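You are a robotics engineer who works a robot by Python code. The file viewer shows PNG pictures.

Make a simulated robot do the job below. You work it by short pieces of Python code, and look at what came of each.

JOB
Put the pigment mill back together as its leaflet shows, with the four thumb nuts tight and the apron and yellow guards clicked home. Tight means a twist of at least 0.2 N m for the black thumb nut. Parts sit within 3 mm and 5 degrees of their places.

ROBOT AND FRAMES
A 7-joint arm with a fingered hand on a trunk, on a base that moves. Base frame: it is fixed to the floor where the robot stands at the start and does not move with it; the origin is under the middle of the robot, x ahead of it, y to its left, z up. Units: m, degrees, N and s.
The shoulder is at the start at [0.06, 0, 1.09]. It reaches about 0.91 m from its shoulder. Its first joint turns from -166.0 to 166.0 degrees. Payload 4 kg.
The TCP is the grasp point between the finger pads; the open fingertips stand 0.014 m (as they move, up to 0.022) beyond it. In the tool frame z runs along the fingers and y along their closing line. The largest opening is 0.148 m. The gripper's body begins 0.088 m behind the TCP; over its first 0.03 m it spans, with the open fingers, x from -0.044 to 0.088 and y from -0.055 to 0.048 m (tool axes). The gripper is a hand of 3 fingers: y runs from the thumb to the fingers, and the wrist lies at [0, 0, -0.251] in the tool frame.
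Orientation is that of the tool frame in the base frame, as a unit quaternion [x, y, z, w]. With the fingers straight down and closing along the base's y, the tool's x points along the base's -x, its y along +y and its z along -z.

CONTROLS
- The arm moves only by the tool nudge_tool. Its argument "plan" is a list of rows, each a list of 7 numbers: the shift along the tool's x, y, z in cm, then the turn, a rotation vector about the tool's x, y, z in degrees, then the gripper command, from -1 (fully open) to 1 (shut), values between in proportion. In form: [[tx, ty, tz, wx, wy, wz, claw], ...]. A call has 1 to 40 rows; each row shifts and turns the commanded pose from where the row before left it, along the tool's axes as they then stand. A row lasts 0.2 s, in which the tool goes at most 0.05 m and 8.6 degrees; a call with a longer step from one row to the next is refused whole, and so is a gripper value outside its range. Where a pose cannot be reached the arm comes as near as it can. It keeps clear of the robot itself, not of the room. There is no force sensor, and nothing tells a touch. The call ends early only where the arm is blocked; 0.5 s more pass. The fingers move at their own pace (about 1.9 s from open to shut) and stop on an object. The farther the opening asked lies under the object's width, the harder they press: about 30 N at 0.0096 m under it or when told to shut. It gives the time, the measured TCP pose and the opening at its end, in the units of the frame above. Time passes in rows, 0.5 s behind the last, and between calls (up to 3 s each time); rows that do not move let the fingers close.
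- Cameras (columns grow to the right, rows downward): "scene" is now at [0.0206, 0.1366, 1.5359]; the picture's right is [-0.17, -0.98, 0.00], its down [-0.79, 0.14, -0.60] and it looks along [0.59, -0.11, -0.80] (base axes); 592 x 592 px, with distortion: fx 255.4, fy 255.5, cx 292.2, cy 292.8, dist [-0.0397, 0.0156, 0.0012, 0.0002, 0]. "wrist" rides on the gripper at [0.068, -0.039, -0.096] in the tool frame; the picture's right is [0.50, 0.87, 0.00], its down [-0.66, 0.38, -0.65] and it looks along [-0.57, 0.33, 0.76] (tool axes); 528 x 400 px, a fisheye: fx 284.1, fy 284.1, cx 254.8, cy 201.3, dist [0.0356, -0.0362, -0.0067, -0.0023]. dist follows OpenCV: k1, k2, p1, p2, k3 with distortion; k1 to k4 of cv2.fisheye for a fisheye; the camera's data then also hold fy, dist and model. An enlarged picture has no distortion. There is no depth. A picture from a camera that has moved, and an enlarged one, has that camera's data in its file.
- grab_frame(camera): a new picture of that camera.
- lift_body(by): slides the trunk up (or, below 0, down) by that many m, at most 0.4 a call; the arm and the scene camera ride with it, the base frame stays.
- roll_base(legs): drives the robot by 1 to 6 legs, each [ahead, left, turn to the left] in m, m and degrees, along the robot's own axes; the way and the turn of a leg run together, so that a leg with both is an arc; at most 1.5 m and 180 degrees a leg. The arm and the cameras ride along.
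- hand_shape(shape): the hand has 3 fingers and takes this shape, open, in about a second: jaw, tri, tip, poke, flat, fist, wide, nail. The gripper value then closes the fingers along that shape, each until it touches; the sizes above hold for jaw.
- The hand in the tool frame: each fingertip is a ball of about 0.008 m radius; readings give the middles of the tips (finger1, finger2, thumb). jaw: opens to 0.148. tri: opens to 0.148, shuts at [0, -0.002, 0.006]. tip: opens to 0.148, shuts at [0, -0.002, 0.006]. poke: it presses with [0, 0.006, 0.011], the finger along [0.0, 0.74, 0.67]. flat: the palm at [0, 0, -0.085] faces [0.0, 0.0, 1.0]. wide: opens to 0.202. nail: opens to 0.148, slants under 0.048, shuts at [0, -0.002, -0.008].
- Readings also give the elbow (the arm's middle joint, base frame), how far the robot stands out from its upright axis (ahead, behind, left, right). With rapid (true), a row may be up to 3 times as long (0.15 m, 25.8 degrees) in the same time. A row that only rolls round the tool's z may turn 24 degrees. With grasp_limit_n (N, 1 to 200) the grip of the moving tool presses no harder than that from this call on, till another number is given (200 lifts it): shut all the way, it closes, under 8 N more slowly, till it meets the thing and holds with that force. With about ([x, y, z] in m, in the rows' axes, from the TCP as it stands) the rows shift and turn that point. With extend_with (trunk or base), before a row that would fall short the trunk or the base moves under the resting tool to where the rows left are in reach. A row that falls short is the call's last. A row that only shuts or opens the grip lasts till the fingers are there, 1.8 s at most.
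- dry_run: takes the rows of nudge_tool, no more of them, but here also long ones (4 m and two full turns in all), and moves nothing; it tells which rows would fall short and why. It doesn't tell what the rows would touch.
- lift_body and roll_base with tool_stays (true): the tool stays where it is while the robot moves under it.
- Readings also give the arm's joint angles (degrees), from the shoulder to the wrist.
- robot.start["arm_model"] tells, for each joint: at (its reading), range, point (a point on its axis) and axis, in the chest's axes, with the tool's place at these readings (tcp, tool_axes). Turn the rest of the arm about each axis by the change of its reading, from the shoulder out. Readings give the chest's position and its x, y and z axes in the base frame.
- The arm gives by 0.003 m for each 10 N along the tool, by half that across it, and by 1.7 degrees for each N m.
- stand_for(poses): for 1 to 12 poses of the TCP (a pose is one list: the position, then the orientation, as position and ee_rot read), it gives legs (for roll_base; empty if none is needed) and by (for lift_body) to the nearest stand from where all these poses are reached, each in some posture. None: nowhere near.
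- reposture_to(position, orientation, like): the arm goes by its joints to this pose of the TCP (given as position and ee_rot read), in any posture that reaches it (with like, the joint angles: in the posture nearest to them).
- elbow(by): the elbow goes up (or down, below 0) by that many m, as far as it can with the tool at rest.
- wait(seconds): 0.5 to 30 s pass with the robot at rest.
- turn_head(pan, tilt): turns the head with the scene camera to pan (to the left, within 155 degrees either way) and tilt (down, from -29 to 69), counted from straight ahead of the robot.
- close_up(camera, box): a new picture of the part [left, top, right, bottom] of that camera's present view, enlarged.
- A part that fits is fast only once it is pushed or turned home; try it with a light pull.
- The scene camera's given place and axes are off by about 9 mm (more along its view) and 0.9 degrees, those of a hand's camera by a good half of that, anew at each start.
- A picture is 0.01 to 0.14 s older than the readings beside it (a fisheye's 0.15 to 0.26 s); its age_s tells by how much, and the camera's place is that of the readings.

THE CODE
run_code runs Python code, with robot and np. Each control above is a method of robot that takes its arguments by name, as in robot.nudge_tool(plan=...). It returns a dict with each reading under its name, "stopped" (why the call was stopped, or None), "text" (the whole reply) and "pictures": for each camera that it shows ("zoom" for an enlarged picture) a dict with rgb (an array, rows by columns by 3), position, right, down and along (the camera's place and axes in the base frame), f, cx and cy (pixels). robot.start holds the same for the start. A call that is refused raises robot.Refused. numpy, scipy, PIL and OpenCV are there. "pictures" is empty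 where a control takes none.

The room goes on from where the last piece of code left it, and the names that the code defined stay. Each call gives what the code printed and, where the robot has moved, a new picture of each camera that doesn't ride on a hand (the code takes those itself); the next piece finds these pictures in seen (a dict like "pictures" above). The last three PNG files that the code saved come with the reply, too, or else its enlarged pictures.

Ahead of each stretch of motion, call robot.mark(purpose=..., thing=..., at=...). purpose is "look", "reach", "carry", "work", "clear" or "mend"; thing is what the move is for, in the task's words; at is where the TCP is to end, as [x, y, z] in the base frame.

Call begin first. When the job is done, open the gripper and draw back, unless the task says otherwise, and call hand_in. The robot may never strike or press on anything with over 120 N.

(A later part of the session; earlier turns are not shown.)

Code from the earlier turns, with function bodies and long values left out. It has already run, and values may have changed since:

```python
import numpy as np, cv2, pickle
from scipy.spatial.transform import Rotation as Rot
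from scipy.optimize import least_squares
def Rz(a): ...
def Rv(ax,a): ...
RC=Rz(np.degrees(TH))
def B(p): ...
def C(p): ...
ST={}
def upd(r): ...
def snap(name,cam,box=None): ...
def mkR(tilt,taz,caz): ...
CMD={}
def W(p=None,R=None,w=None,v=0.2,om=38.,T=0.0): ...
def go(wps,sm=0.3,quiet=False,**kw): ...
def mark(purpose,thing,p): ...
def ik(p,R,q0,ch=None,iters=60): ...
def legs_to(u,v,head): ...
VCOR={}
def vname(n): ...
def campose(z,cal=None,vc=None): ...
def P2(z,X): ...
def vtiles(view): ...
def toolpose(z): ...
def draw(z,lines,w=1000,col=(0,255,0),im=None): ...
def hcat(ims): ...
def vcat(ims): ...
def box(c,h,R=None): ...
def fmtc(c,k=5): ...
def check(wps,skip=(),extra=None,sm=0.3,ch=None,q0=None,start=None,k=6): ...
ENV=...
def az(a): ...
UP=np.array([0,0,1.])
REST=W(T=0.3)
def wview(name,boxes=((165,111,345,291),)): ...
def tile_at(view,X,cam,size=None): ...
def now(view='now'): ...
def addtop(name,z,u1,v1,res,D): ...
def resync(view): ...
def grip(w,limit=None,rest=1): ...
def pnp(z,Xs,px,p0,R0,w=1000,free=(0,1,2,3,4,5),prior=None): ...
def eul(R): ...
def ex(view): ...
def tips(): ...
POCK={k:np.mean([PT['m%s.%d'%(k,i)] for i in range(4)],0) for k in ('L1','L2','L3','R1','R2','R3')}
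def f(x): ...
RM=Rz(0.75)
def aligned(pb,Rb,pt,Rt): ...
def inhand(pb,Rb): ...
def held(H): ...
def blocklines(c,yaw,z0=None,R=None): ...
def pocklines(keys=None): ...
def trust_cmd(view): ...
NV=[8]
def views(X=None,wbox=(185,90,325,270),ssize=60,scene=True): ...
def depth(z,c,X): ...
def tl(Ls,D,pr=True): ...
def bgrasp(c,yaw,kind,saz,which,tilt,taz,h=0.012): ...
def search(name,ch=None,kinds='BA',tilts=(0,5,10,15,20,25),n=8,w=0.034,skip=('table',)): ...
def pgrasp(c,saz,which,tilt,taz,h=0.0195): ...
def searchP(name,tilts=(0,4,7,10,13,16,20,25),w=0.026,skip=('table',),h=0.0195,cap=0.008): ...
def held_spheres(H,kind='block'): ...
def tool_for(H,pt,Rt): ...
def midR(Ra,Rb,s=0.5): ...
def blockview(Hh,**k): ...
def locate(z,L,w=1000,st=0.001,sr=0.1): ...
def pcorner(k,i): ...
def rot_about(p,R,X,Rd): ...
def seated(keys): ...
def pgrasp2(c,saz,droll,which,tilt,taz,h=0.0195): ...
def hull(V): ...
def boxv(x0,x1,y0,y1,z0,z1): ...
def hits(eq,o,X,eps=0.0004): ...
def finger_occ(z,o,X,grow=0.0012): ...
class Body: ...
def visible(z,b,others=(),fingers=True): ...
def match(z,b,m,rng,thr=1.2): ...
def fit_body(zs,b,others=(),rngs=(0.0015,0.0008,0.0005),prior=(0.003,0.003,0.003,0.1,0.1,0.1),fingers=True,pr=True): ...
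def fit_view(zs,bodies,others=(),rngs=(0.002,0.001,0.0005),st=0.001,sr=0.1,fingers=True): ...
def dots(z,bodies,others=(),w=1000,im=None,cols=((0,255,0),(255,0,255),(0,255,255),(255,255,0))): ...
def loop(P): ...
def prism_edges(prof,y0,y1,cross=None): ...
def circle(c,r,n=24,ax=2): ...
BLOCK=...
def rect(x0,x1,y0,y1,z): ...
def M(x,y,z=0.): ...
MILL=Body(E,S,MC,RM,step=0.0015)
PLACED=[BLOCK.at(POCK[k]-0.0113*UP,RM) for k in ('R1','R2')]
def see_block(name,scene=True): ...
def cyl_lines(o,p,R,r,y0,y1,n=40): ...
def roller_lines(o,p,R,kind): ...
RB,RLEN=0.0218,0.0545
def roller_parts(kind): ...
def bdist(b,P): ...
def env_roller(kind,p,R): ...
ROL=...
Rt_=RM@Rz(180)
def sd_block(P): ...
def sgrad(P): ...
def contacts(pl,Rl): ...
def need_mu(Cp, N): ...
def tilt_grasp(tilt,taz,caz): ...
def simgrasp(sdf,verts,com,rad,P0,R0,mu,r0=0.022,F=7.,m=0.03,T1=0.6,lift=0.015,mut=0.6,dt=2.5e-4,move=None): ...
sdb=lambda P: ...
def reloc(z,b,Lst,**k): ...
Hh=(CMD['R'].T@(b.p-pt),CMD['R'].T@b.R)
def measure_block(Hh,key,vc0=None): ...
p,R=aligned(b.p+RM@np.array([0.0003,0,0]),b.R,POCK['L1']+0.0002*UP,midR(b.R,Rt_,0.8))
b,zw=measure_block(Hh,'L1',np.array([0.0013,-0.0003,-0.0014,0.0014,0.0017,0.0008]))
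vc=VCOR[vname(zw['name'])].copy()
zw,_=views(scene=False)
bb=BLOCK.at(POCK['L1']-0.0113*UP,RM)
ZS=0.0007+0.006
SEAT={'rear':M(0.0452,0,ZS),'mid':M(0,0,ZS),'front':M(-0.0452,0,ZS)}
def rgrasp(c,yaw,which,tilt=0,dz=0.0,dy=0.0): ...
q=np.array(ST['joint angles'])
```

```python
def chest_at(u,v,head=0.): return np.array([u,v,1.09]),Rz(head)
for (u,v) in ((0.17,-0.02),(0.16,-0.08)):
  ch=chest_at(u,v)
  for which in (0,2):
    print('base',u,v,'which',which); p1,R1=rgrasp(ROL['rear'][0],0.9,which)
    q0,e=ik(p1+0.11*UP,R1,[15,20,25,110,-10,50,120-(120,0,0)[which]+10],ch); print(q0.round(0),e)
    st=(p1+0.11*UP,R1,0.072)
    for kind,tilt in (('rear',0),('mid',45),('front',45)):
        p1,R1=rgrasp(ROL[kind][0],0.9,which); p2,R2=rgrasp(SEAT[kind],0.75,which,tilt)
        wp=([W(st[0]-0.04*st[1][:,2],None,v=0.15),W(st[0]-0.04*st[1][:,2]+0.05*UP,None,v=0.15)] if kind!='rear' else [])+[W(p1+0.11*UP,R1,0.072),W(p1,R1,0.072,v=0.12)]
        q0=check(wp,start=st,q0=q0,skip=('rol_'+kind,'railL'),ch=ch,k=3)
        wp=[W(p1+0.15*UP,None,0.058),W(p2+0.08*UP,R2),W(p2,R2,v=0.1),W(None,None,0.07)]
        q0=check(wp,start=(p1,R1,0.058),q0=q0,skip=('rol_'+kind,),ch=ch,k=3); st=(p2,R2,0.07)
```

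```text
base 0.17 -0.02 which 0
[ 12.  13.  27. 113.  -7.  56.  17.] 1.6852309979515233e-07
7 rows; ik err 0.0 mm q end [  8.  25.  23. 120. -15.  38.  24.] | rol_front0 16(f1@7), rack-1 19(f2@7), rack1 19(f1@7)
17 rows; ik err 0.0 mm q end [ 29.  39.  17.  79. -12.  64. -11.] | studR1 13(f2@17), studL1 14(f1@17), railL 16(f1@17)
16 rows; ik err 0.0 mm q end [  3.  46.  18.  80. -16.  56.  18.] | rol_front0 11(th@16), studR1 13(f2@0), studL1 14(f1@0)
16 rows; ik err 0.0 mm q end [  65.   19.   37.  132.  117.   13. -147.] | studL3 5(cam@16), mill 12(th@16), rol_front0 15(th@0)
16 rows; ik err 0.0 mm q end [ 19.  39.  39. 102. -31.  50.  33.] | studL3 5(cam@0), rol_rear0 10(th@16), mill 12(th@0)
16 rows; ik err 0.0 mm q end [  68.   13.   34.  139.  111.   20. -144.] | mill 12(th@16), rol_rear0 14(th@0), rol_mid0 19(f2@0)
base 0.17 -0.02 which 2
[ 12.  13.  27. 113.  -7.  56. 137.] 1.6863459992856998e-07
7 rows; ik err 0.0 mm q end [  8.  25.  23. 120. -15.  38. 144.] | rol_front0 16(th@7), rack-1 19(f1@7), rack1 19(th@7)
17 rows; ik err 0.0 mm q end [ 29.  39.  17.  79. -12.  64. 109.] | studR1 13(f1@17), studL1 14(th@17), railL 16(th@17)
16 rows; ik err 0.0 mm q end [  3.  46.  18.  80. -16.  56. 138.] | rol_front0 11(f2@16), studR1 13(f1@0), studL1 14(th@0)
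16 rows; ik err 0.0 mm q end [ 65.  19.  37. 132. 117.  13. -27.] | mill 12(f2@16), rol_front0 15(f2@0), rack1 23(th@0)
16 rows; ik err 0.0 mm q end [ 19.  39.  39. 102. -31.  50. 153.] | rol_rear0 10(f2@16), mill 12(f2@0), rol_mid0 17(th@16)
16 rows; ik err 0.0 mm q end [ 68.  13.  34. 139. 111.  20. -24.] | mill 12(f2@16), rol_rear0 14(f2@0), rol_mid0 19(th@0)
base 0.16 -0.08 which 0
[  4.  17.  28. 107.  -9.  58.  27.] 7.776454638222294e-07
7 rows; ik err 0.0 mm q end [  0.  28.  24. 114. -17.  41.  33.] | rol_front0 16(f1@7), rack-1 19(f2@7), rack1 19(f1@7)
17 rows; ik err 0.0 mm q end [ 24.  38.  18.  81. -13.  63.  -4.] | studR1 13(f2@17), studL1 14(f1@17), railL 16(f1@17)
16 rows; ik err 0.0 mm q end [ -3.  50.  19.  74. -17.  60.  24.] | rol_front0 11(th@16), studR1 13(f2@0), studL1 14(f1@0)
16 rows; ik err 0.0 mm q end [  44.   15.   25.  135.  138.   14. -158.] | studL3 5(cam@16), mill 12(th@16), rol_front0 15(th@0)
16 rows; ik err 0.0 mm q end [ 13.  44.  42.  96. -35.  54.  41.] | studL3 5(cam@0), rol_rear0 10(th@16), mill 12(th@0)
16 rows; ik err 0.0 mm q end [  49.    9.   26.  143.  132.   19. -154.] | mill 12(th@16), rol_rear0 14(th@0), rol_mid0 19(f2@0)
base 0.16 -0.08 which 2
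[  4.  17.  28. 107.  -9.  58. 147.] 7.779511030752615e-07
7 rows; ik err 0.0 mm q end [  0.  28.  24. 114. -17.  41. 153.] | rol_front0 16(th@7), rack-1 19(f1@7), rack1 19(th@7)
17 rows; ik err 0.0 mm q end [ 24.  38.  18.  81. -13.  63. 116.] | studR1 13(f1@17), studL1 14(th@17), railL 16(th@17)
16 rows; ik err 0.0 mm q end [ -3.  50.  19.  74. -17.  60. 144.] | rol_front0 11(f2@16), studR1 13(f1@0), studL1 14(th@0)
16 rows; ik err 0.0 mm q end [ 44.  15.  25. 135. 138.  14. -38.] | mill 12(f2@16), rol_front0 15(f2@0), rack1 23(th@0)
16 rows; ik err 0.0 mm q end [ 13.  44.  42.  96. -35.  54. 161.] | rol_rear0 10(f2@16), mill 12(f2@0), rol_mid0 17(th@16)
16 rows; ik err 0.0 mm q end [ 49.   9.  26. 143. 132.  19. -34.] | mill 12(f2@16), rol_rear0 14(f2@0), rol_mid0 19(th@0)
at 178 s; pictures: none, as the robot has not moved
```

```python
p1,R1=rgrasp(ROL['rear'][0],0.9,0)
go([W(CMD['p']+np.array([0,-0.002,0.03]),None,0.029,v=0.1),W(CMD['p']+np.array([0,0.0,0.09]),None,0.04,v=0.2)],quiet=True)
mark('reach','rear roller',p1)
r=upd(robot.roll_base(legs=legs_to(0.17,-0.02,0.0))); print(r['stopped'],C(np.r_[ST['robot x, y, heading'][:2],0]),ST['robot x, y, heading'])
pa=p1+0.13*UP
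q0,e=ik(pa,R1,[15,20,25,110,-10,50,10]); print(q0,e)
try:
    r=upd(robot.reposture_to(position=[float(x) for x in B(pa)],orientation=[float(x) for x in Rot.from_matrix(RC@R1).as_quat()],like=[float(x) for x in q0])); print(r['text'])
except robot.Refused as ex_: print('refused',ex_)
snap('now','wrist'); CMD['p'],CMD['R']=now(); print(CMD['p']-pa)
```

```text
err mm [-0.0844 -1.504  -1.1587] deg [-0.0656 -0.0117  0.0919]
None [ 0.1708 -0.0198  0.    ] [0.1713, 0.0146, 11.6]
[ 12.775   11.5455  26.9223 110.4989  -6.0359  59.3478  15.9848] 2.550641149429556e-07
t: 184.2
position: [0.591, 0.1791, 1.0292]
ee_rot: [0.626, 0.78, -0.001, 0.0]
width: 0.0388
shape: jaw
fingertips: [[0.0238, 0.0136, 0.0052], [-0.024, 0.0139, 0.0052], [-0.0004, -0.028, 0.006]]
joint angles: [12.9, 11.5, 27.0, 110.6, -6.0, 59.3, 15.9]
elbow: [0.3271, 0.0413, 1.4127]
trunk travel left (down, up): [-0.524, 0.066]
robot x, y, heading: [0.1717, 0.0148, 11.6]
stands out: [0.495, 0.311, 0.327, 0.297]
chest position: [0.1702, 0.0149, 1.0901]
chest axes: [[0.9795, 0.2012, 0.0], [-0.2012, 0.9795, 0.0], [0.0, 0.0, 1.0]]
head pan, tilt: [-10.1, 53.0]
[0.0004 0.0003 0.0009]
at 184 s; pictures: scene
```

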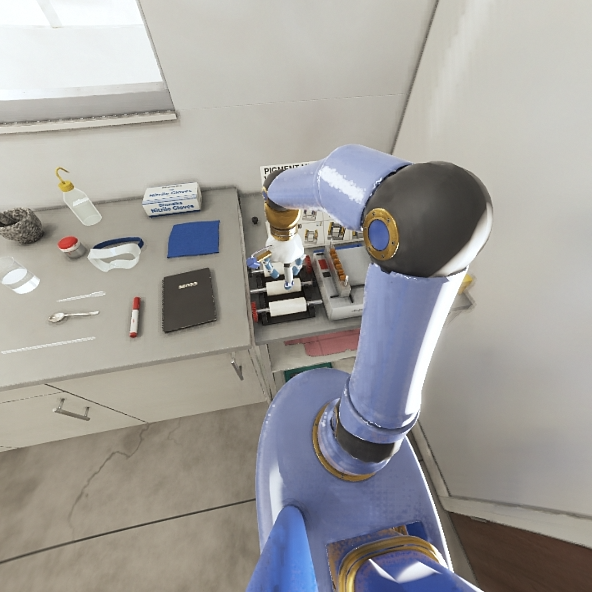

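```python
LIB4='''
def cylv(r,y0,y1,n=20):
    t=np.linspace(0,2*np.pi,n,endpoint=False); return np.vstack([np.c_[r*np.cos(t),np.full(n,y),r*np.sin(t)] for y in (y0,y1)])
def roller_body(z,p,R,kind,gears=False):
    o=R.T@(campose(z)[0]-p); parts=roller_parts(kind)
    E=[l for r,a,b in (parts if gears else parts[:5]) for l in cyl_lines(o,np.zeros(3),np.eye(3),r,a,b,n=60)]
    return Body(E,[cylv(r*0.97,a+0.0002,b-0.0002) for r,a,b in parts],p,R,step=0.002)
def fit_multi(ZB,others=(),rngs=(0.0015,0.0008,0.0005),prior=(0.003,0.003,0.003,0.1,0.1,0.1),fingers=True):
    p0,R0=ZB[0][1].p,ZB[0][1].R; x=np.zeros(6); cur=lambda x:(p0+x[:3],Rot.from_rotvec(x[3:]).as_matrix()@R0)
    for rng in rngs:
        Ms=[]
        for z,b in ZB:
            c=b.at(*cur(x)); m=visible(z,c,others,fingers)
            if m.sum()>2: Ms.append((z,b)+match(z,c,m,rng))
        def f(x):
            p,R=cur(x); r=np.concatenate([((P2(z,p+b.P[i]@R.T)-q)*n).sum(1)/max(0.7,0.00012*ppm) for z,b,i,q,n,ppm in Ms])
            return np.r_[np.sign(r)*np.sqrt(np.log1p(r*r))*0.6,x/np.array(prior)]
        s=least_squares(f,x,x_scale=np.r_[[1e-3]*3,[0.03]*3]); x=s.x
    sd=np.sqrt(np.diag(np.linalg.inv(s.jac.T@s.jac)))
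    print('fit: n',[len(a[2]) for a in Ms],'moved mm',(1000*x[:3]).round(2),'deg',np.degrees(x[3:]).round(2),'sd',(1000*sd[:3]).round(2),np.degrees(sd[3:]).round(2),'cost',round(np.median(np.abs(s.fun[:-6])),2))
    return cur(x)
def wtiles(boxes=((20,0,270,200),(250,0,500,200),(20,180,270,400),(250,180,500,400))):
    NV[0]+=1; n='w%d'%NV[0]; wview(n,boxes); ex(n); trust_cmd(n); return [z for z in vtiles(n) if z['box'] is not None]
def stiles(Xs,size=60,vc=None):
    n='s%d'%NV[0]; snap(n,'scene'); T=[tile_at(n,np.array(X),'scene',size) for X in Xs]
    if vc is not None: VCOR[n]=vc.copy()
    return T
def grid(ims,n=2): return vcat([hcat(ims[i:i+n]) for i in range(0,len(ims),n)])
'''
exec(LIB4); open('lib.py','a').write(LIB4)
CMD['p'],CMD['R']=CMD['p'],CMD['R']
Tw=wtiles(); pr,Rr=ROL['rear']
Ts=stiles([pr+[0,0.06,0],pr-[0,0.06,0],POCK['L2']],70)
fit_view([Ts[2]],[MILL]+PLACED,rngs=(0.004,0.002,0.001,0.0005),st=0.003,sr=0.1,fingers=False); VS=VCOR[vname(Ts[0]['name'])].copy()
ps,Rs=fit_multi([(z,roller_body(z,pr,Rr,'rear')) for z in Ts[:2]],prior=(0.003,0.003,0.0003,0.002,0.001,0.02),rngs=(0.002,0.001,0.0007))
pw,Rw=fit_multi([(z,roller_body(z,pr,Rr,'rear')) for z in Tw],prior=(0.003,0.003,0.003,0.01,0.001,0.02),rngs=(0.003,0.002,0.001,0.0007))
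grid([dots(z,[roller_body(z,pw,Rw,'rear',True)],w=700) for z in Tw]).save('a.png')
hcat([dots(z,[roller_body(z,ps,Rs,'rear',True),MILL]+PLACED,w=660) for z in Ts]).save('b.png')
```

```text
exact-cmd mm [0. 0. 0.] deg [0. 0. 0.]
view s58 n 902 shift mm [ 0.07  0.26 -2.98] deg [-0.07 -0.11 -0.  ] cost 0.39
fit: n [304, 234] moved mm [ 0.13  0.51 -0.41] deg [ 0.03  0.   -0.19] sd [0.15 0.04 0.23] [0.09 0.06 0.07] cost 0.32
fit: n [78, 141, 6] moved mm [-1.84 -0.54  0.5 ] deg [-0.12 -0.   -0.23] sd [0.14 0.12 0.64] [0.49 0.06 0.14] cost 0.24
at 184 s; pictures: a.png, b.png
```

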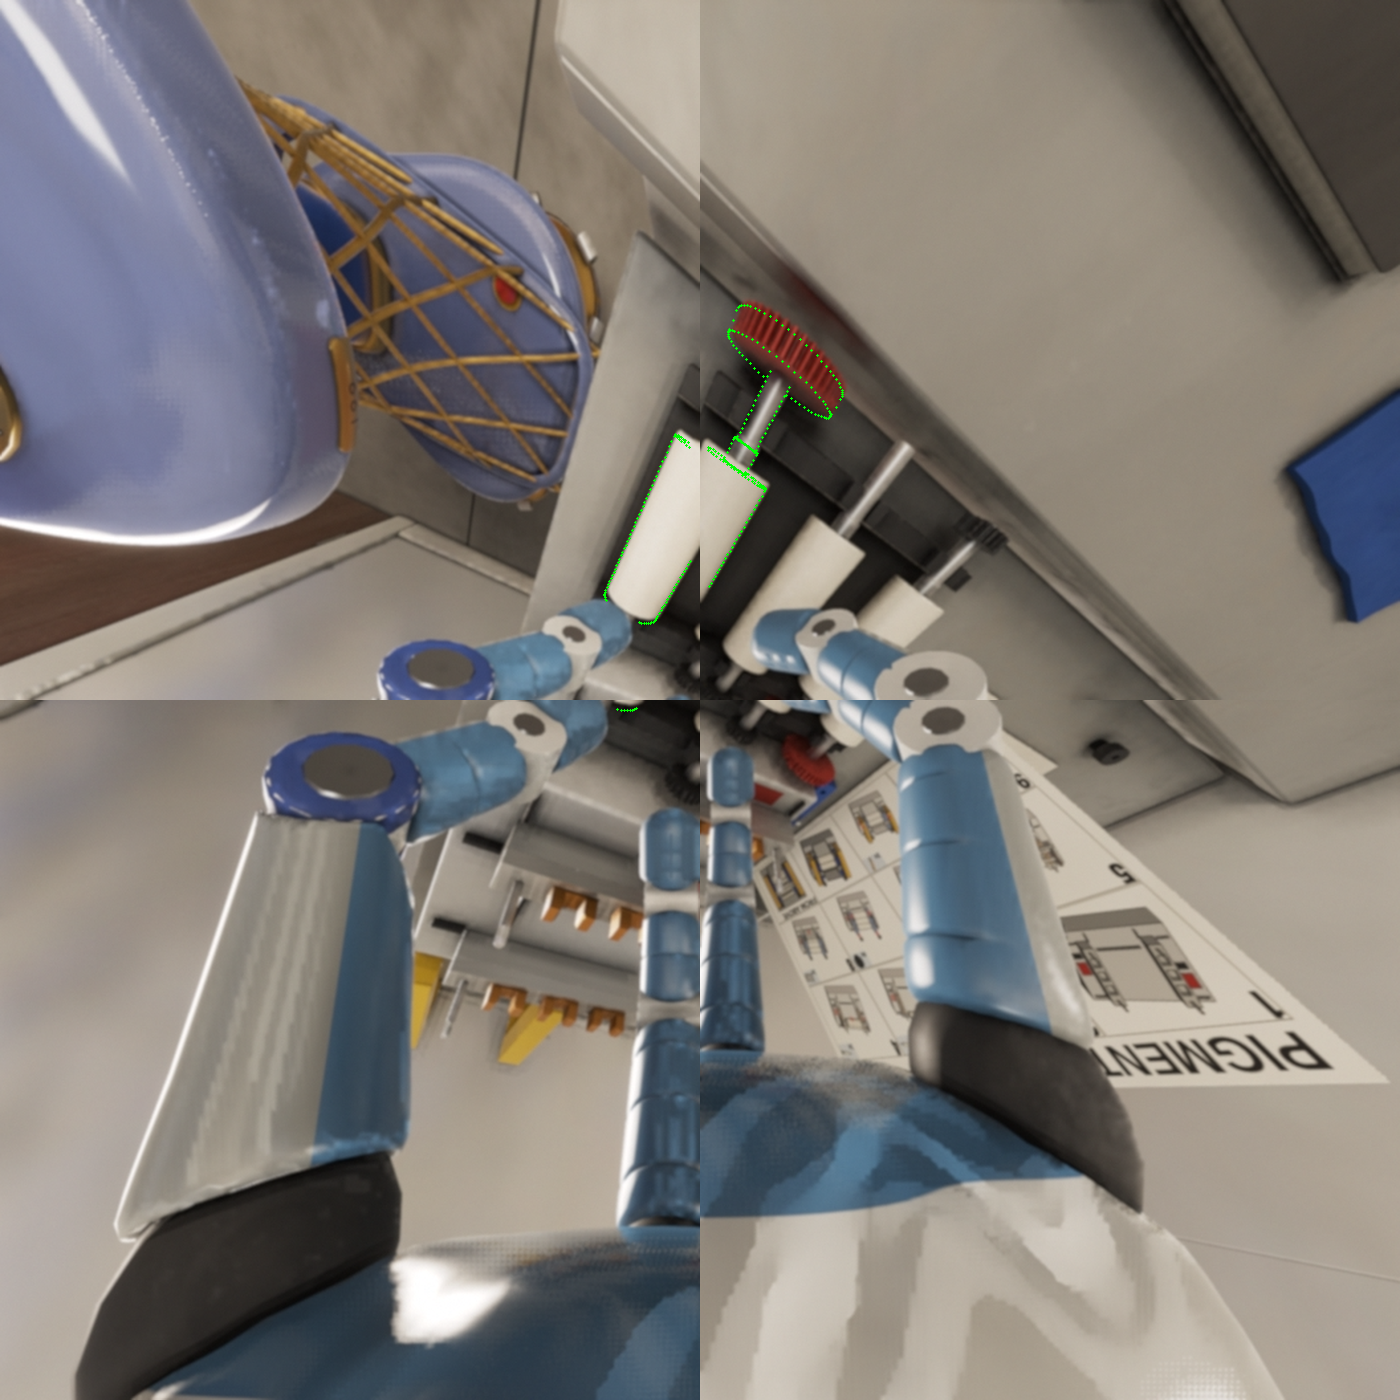

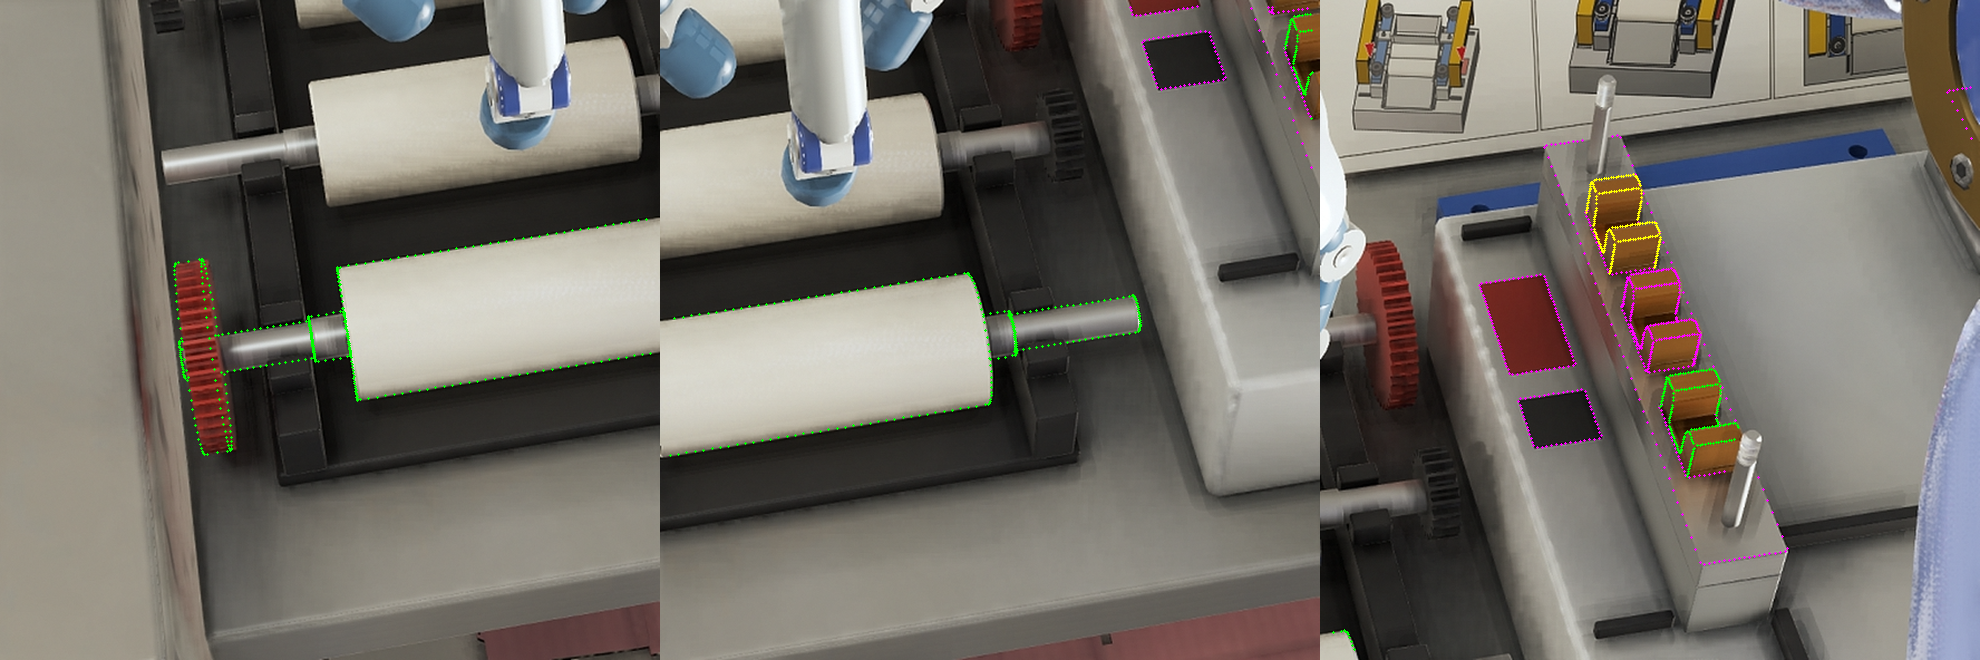

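```python
cr=(2*pw+ps)/3; p1,R1=rgrasp(cr,0.7,0,dy=0.002,dz=-0.001); print(p1)
wp=[W(p1+0.05*UP,R1,0.084,v=0.1),W(p1,R1,0.084,v=0.1)]
check(wp,skip=('rol_rear',))
go(wp,quiet=True)
grip(0.04,limit=25)
Tw=wtiles(((130,0,400,210),(130,190,400,400)))
pw,Rw=fit_multi([(z,roller_body(z,cr,Rz(0.7),'rear')) for z in Tw],prior=(0.003,0.003,0.003,0.02,0.001,0.02),rngs=(0.002,0.001,0.0007)); print(pw,eul(Rw))
hcat([dots(z,[roller_body(z,pw,Rw,'rear',True)]) for z in Tw]).save('a.png')
```

```text
[0.6118 0.0592 0.8977]
9 rows; ik err 0.0 mm q end [  8.  25.  23. 120. -15.  38.  25.] | rack1 13(f1@9), rol_front0 15(f1@9), rack-1 16(f2@9), rol_front1 30(f1@9), table 34(f1@9), rol_front2 49(f2@9)
err mm [-0.4403 -1.1394 -1.8   ] deg [0.0883 0.073  0.3014]
t 188.1 width 0.0493 r [0.0245 0.0246 0.035 ] z [0.0029 0.0029 0.0059] None
exact-cmd mm [ 1.9  -0.83 -2.47] deg [0.05 0.03 0.2 ]
fit: n [226, 103] moved mm [-0.39  1.1  -0.33] deg [0.3  0.   0.07] sd [0.04 0.02 0.11] [0.09 0.06 0.04] cost 0.31
[0.6022 0.0582 0.8924] [ 0.3  -0.    0.77]
at 188 s; pictures: scene, a.png
```

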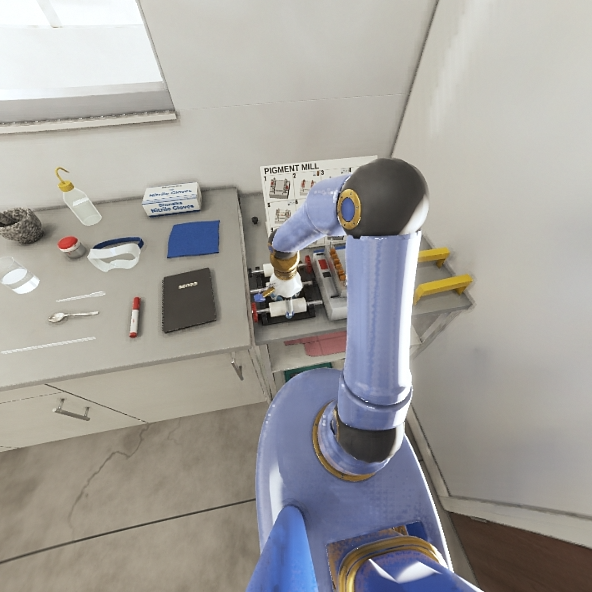

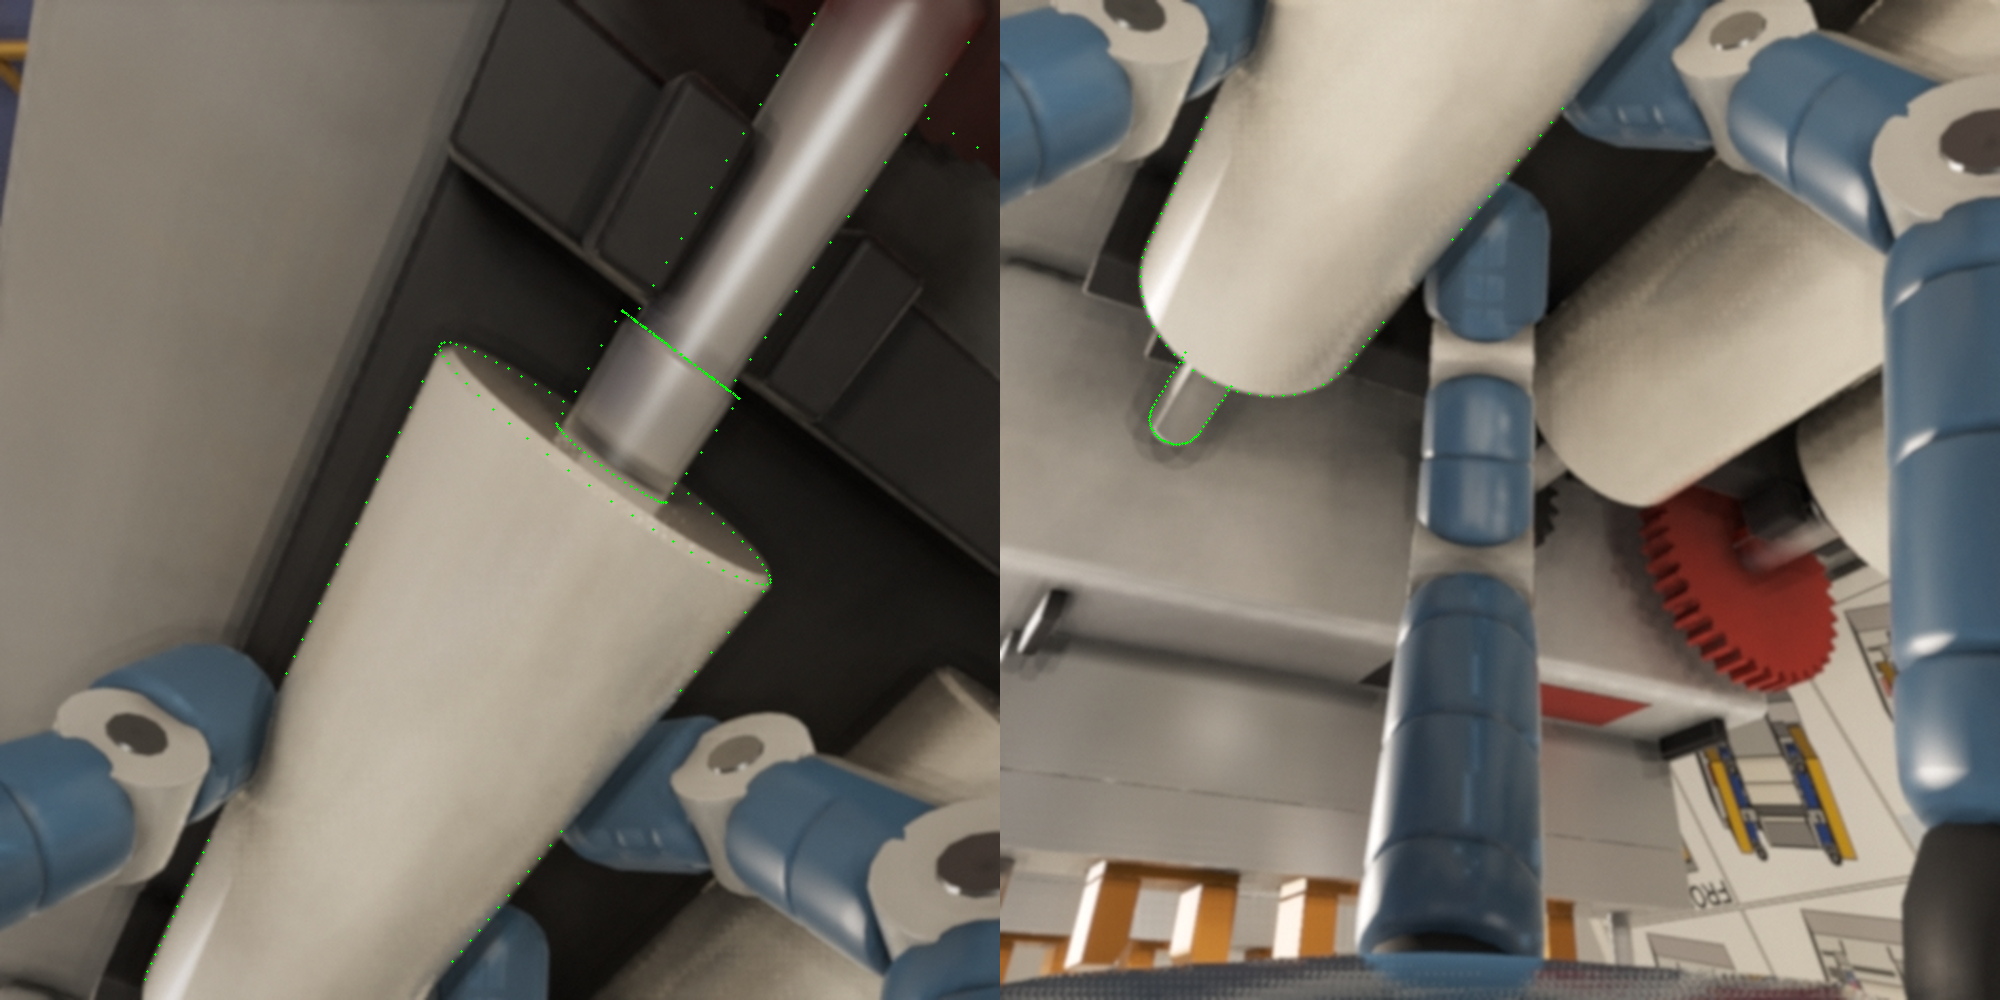

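```python
print(ST['fingertips'])
def roller_parts(kind):
    P=[(RB,-RLEN,RLEN),(0.0065,RLEN,0.066),(0.0065,-0.066,-RLEN),(0.005,0.066,0.108),(0.005,-0.108,-0.066)]
    big,small=0.0312,0.0163
    if kind=='rear': P+=[(big,0.097,0.1055)]
    if kind=='mid': P+=[(small,0.097,0.1055),(big,-0.1055,-0.097)]
    if kind=='front': P+=[(small,-0.1055,-0.097)]
    return P
def rol_spheres(H,kind):
    S=[]
    for r,a,b_ in roller_parts(kind):
        if r<0.025: S+=[np.r_[H[0]+H[1]@np.array([0,y,0]),r] for y in (np.linspace(a+r,b_-r,6) if b_-a>2*r else [(a+b_)/2])] if (b_-a>2*r or r<0.01) else [np.r_[H[0]+H[1]@np.array([(r-0.004)*np.cos(t),(a+b_)/2,(r-0.004)*np.sin(t)]),0.0045] for t in np.linspace(0,6.28,12)]
        else: S+=[np.r_[H[0]+H[1]@np.array([(r-0.004)*np.cos(t),(a+b_)/2,(r-0.004)*np.sin(t)]),0.0045] for t in np.linspace(0,6.28,20)]
    return np.array(S)
pt,Rt=toolpose(Tw[0]); Hh=(CMD['R'].T@(pw-pt),CMD['R'].T@Rw); env_roller('rear',None,None)
p2,R2=tool_for(Hh,SEAT['rear']+0.02*UP,RM)
wp=[W(CMD['p']+np.array([0,-0.001,0.03]),v=0.07),W(np.array([0.615,0.055,1.04]),v=0.2),W(p2+np.array([-0.01,0.02,0.06]),R2,v=0.2),W(p2+0.03*UP,R2,v=0.12),W(p2,R2,v=0.08),REST]
CMD['w']=0.05; check(wp,skip=('rack',),extra=rol_spheres(Hh,'rear')); CMD['w']=0.04
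mark('carry','rear roller',p2-0.02*UP)
go(wp); print(ST['fingertips'])
def measure_roller(Hh,kind,boxes=((130,0,400,210),(130,190,400,400))):
    Tw=wtiles(boxes); pr,Rr=held(Hh); bd=[roller_body(z,pr,Rr,kind) for z in Tw]
    oth=[roller_body(Tw[0],*ROL[k],k) for k in SEATED]
    fit_view(Tw,[MILL]+PLACED,[bd[0]]+oth,rngs=(0.003,0.002,0.001,0.0005),st=0.002)
    pt,Rt=toolpose(Tw[0]); pr=pt+CMD['R']@Hh[0]
    pw,Rw=fit_multi([(z,roller_body(z,pr,Rr,kind)) for z in Tw],[MILL]+PLACED+oth,prior=(0.003,0.003,0.003,0.03,0.001,0.03),rngs=(0.003,0.002,0.001,0.0007))
    print('roller off seat mm',(1000*RM.T@(pw-SEAT[kind])).round(2),'axis',np.degrees(RM.T@Rw[:,1])[[0,2]].round(2))
    hcat([dots(z,[roller_body(z,pw,Rw,kind,True),MILL]+PLACED,oth) for z in Tw]).save('a.png')
    Ts=stiles([SEAT[kind]+[0,0.07,0.01],SEAT[kind]+[0,-0.07,0.01]],50,VS)
    hcat([dots(z,[roller_body(z,pw,Rw,kind,True),MILL]+PLACED,oth) for z in Ts]).save('b.png')
    return pw,Rw,Tw,Ts
SEATED=[]
pw,Rw,Tw,Ts=measure_roller(Hh,'rear')
```

```text
[[0.017, 0.0176, 0.0029], [-0.0181, 0.0167, 0.0029], [-0.0002, -0.035, 0.0059]]
18 rows; ik err 0.0 mm q end [ 29.  37.  17.  78. -11.  66. -11.] | blkR1 7(held@17), blkL1 7(held@17), railL 7(held@17), table 11(held@0), blkL2 15(held@17), mill 16(held@2)
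err mm [-2.1348  0.2088  9.6671] deg [-0.2141  0.619   0.3169]
t 191.8 stopped None p [ 0.7405 -0.1876  0.9985] z [-0.0108 -0.009  -0.9999] y [ 0.9998  0.0174 -0.0109] w 0.0424 jaw
  q [27.9, 37.4, 15.9, 75.7, -11.0, 69.0, -12.0] elbow [ 0.4367 -0.1176  1.3323] tips [[0.0239, 0.0143, 0.0055], [-0.024, 0.0135, 0.0059], [-0.0002, -0.0264, 0.0039]]
[[0.0239, 0.0143, 0.0055], [-0.024, 0.0135, 0.0059], [-0.0002, -0.0264, 0.0039]]
exact-cmd mm [-1.81 -1.25 11.79] deg [-0.26  0.63  0.28]
view w60 n 277 shift mm [0.52 0.98 3.98] deg [ 0.   -0.01  0.17] cost 0.48
fit: n [134, 45] moved mm [ 1.01  0.16 -2.72] deg [-0.42 -0.   -0.64] sd [0.09 0.03 0.2 ] [0.12 0.06 0.06] cost 0.55
roller off seat mm [ 1.55  1.13 21.26] axis [ 0.64 -0.42]
at 192 s; pictures: scene, a.png, b.png
```

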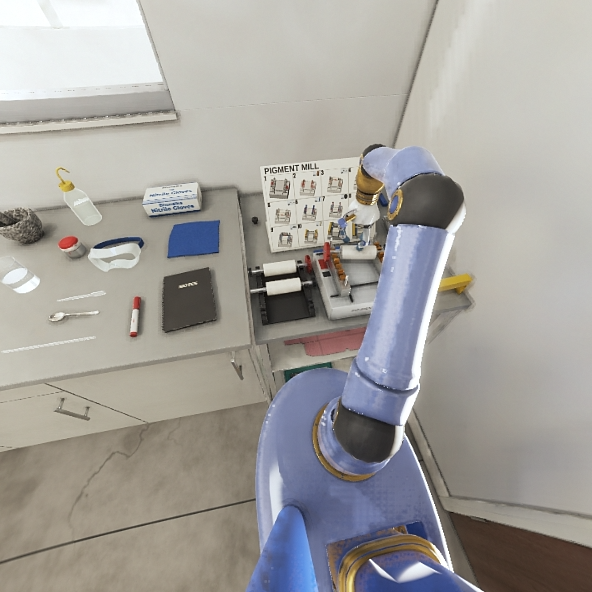

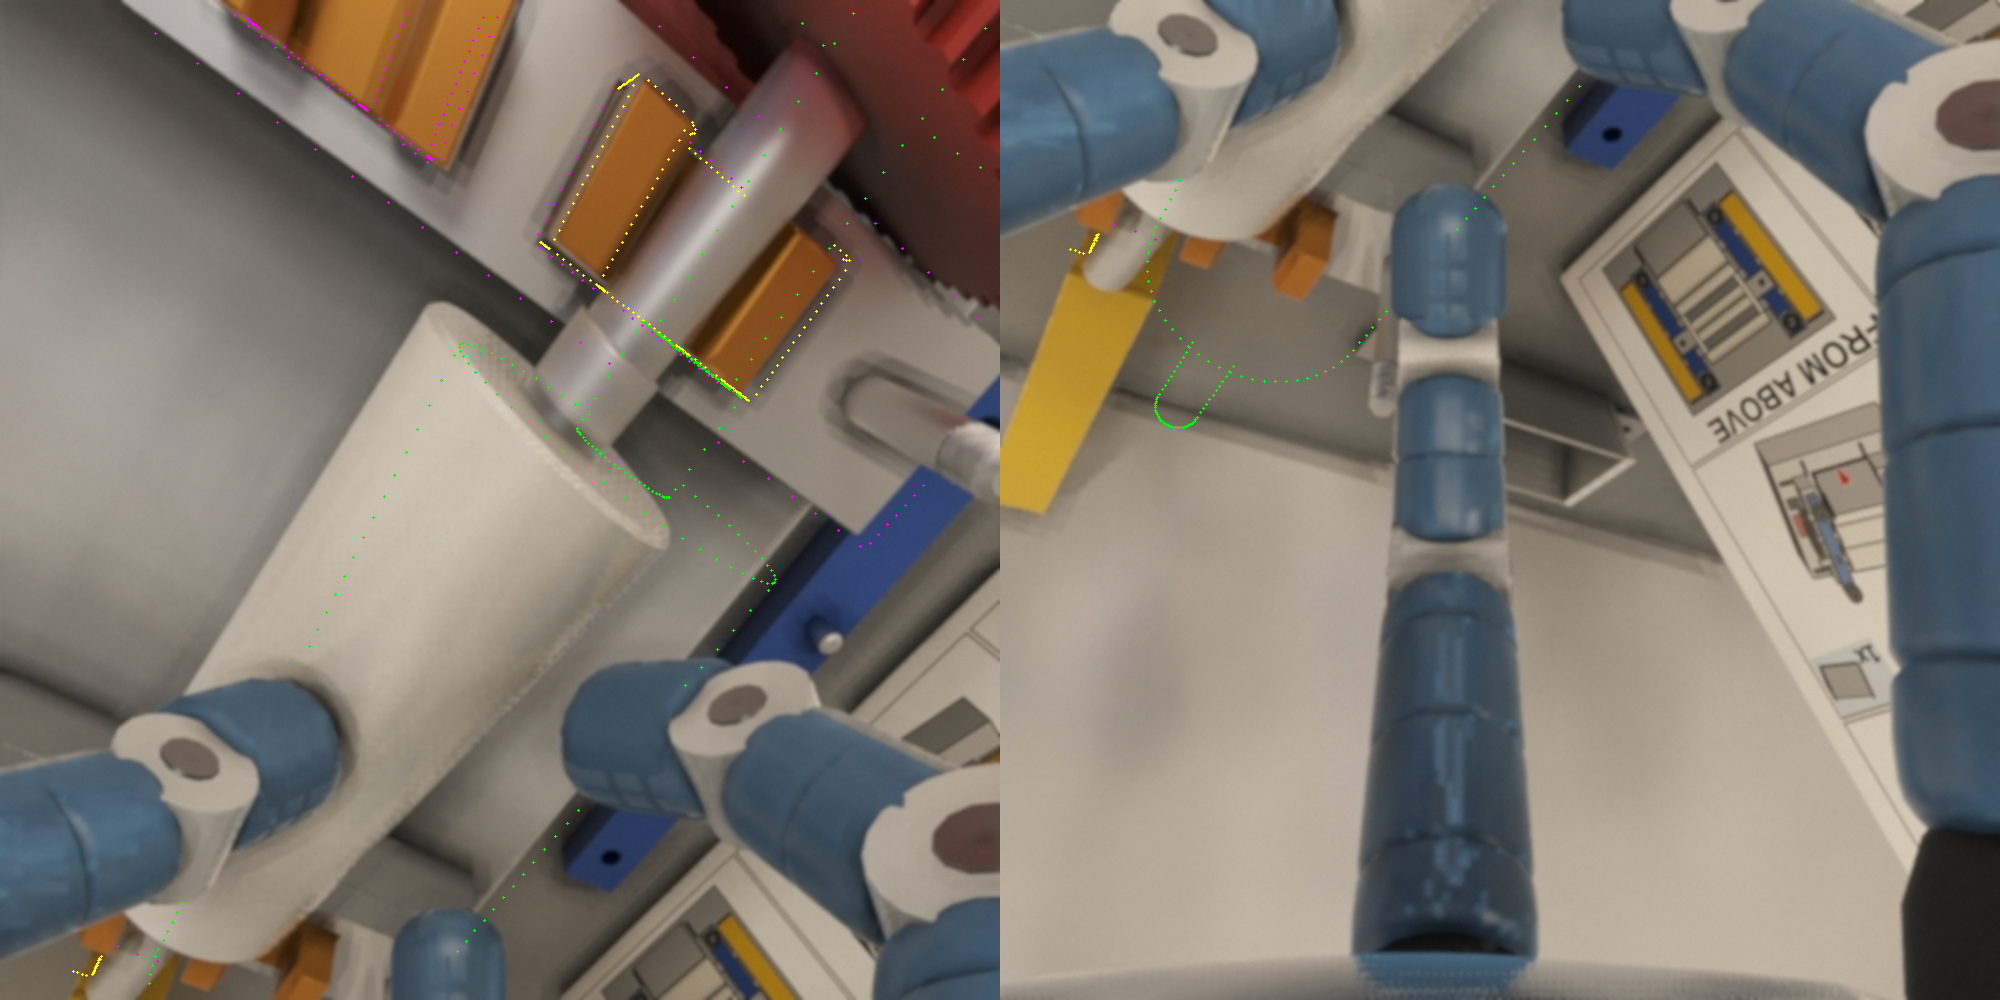

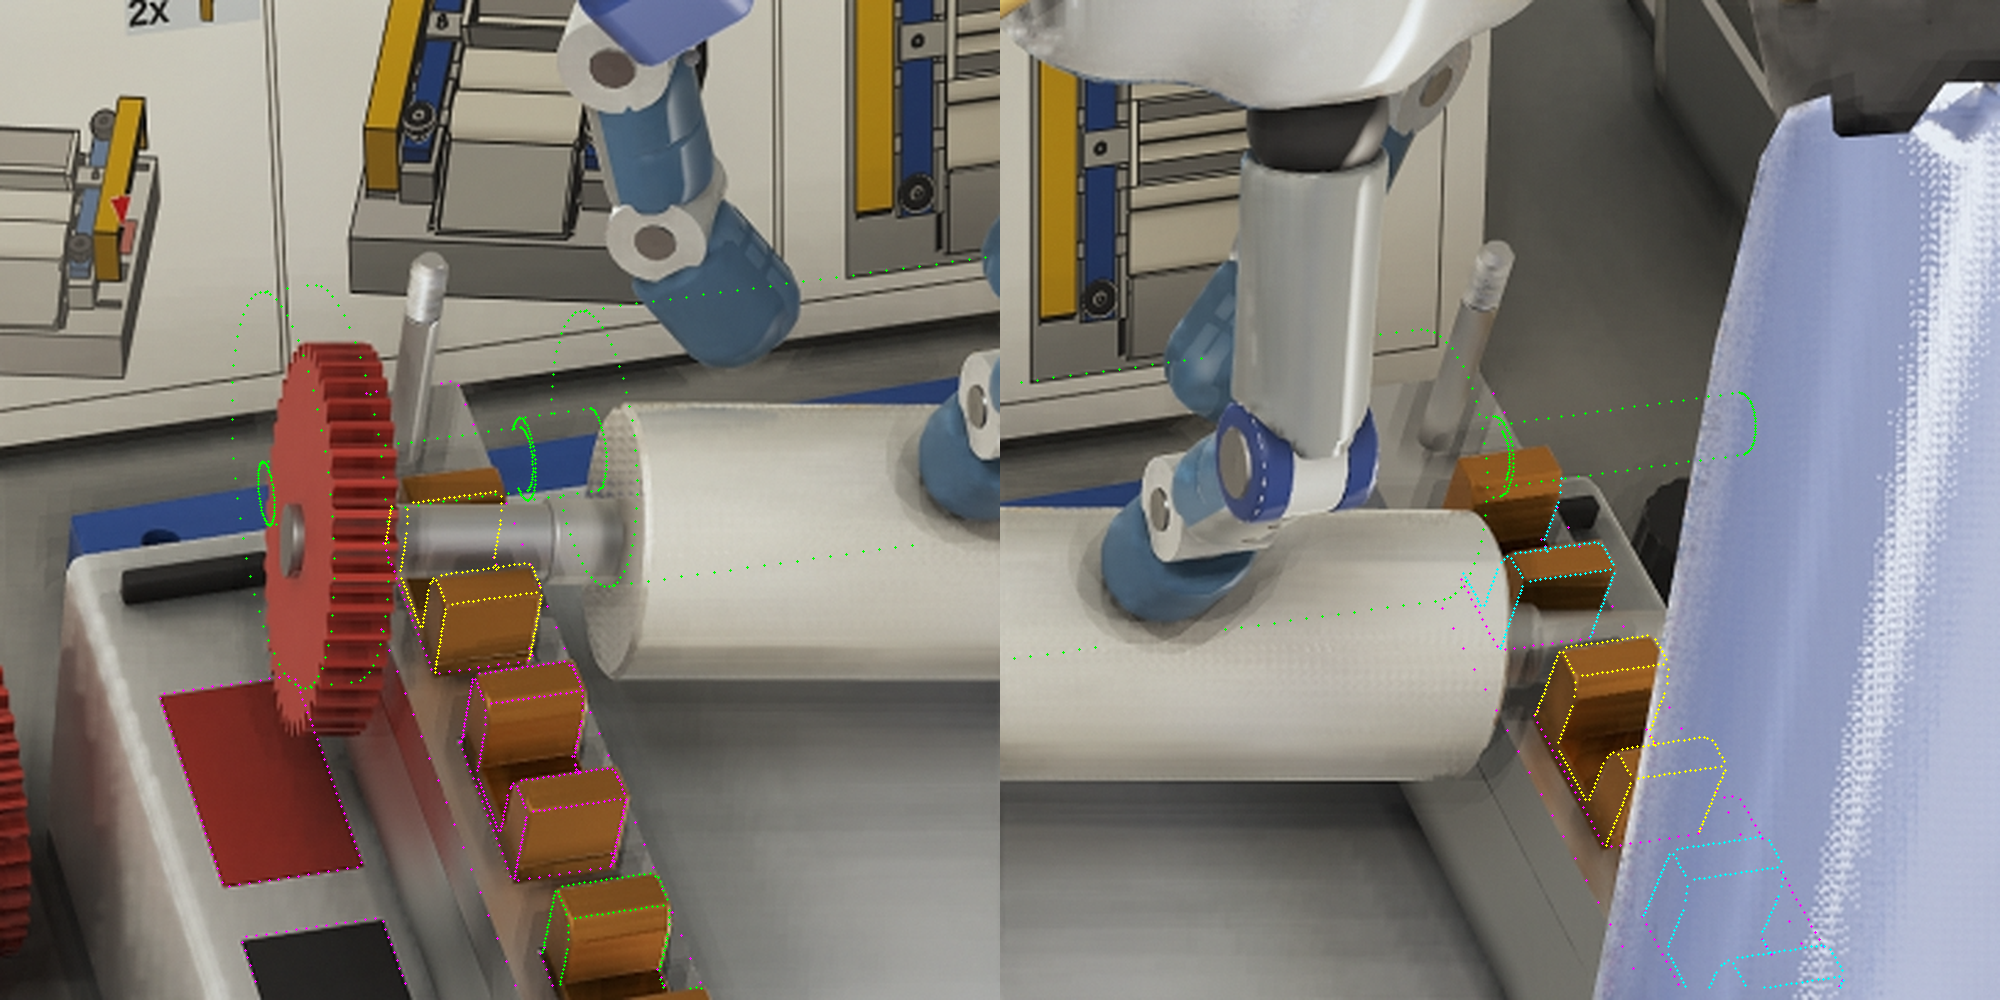

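```python
mark('mend','rear roller',CMD['p']+0.035*UP)
go([W(CMD['p']+0.03*UP,None,0.04,v=0.1),W(CMD['p']+0.04*UP,None,0.084,T=0.5),REST])
Tw=wtiles(((130,0,400,210),(100,100,330,300)))
Ts=stiles([SEAT['rear']+[0,0.07,0.01],SEAT['rear']+[0,-0.07,0.01]],50,VS)
pr=M(0.034,-0.003,0.008); Rr=RM@Rz(-8.5)
hcat([dots(z,[roller_body(z,pr,Rr,'rear',True),MILL]+PLACED) for z in Tw]).save('a.png')
hcat([dots(z,[roller_body(z,pr,Rr,'rear',True),MILL]+PLACED) for z in Ts]).save('b.png')
```

```text
err mm [ 0.2951 -0.3877  0.3671] deg [-0.1291 -0.2028  0.319 ]
t 193.9 stopped None p [ 0.7429 -0.1882  1.0292] z [ 0.0036 -0.0074 -1.    ] y [0.9998 0.0175 0.0034] w 0.0836 jaw
  q [28.0, 35.4, 16.1, 73.4, -10.1, 72.2, -12.6] elbow [ 0.4306 -0.1138  1.3443] tips [[0.043, 0.025, 0.0058], [-0.0433, 0.0254, 0.0063], [-0.0001, -0.0497, 0.0052]]
exact-cmd mm [ 2.11 -0.94  0.03] deg [-0.02 -0.27  0.26]
at 194 s; pictures: scene, a.png, b.png
```

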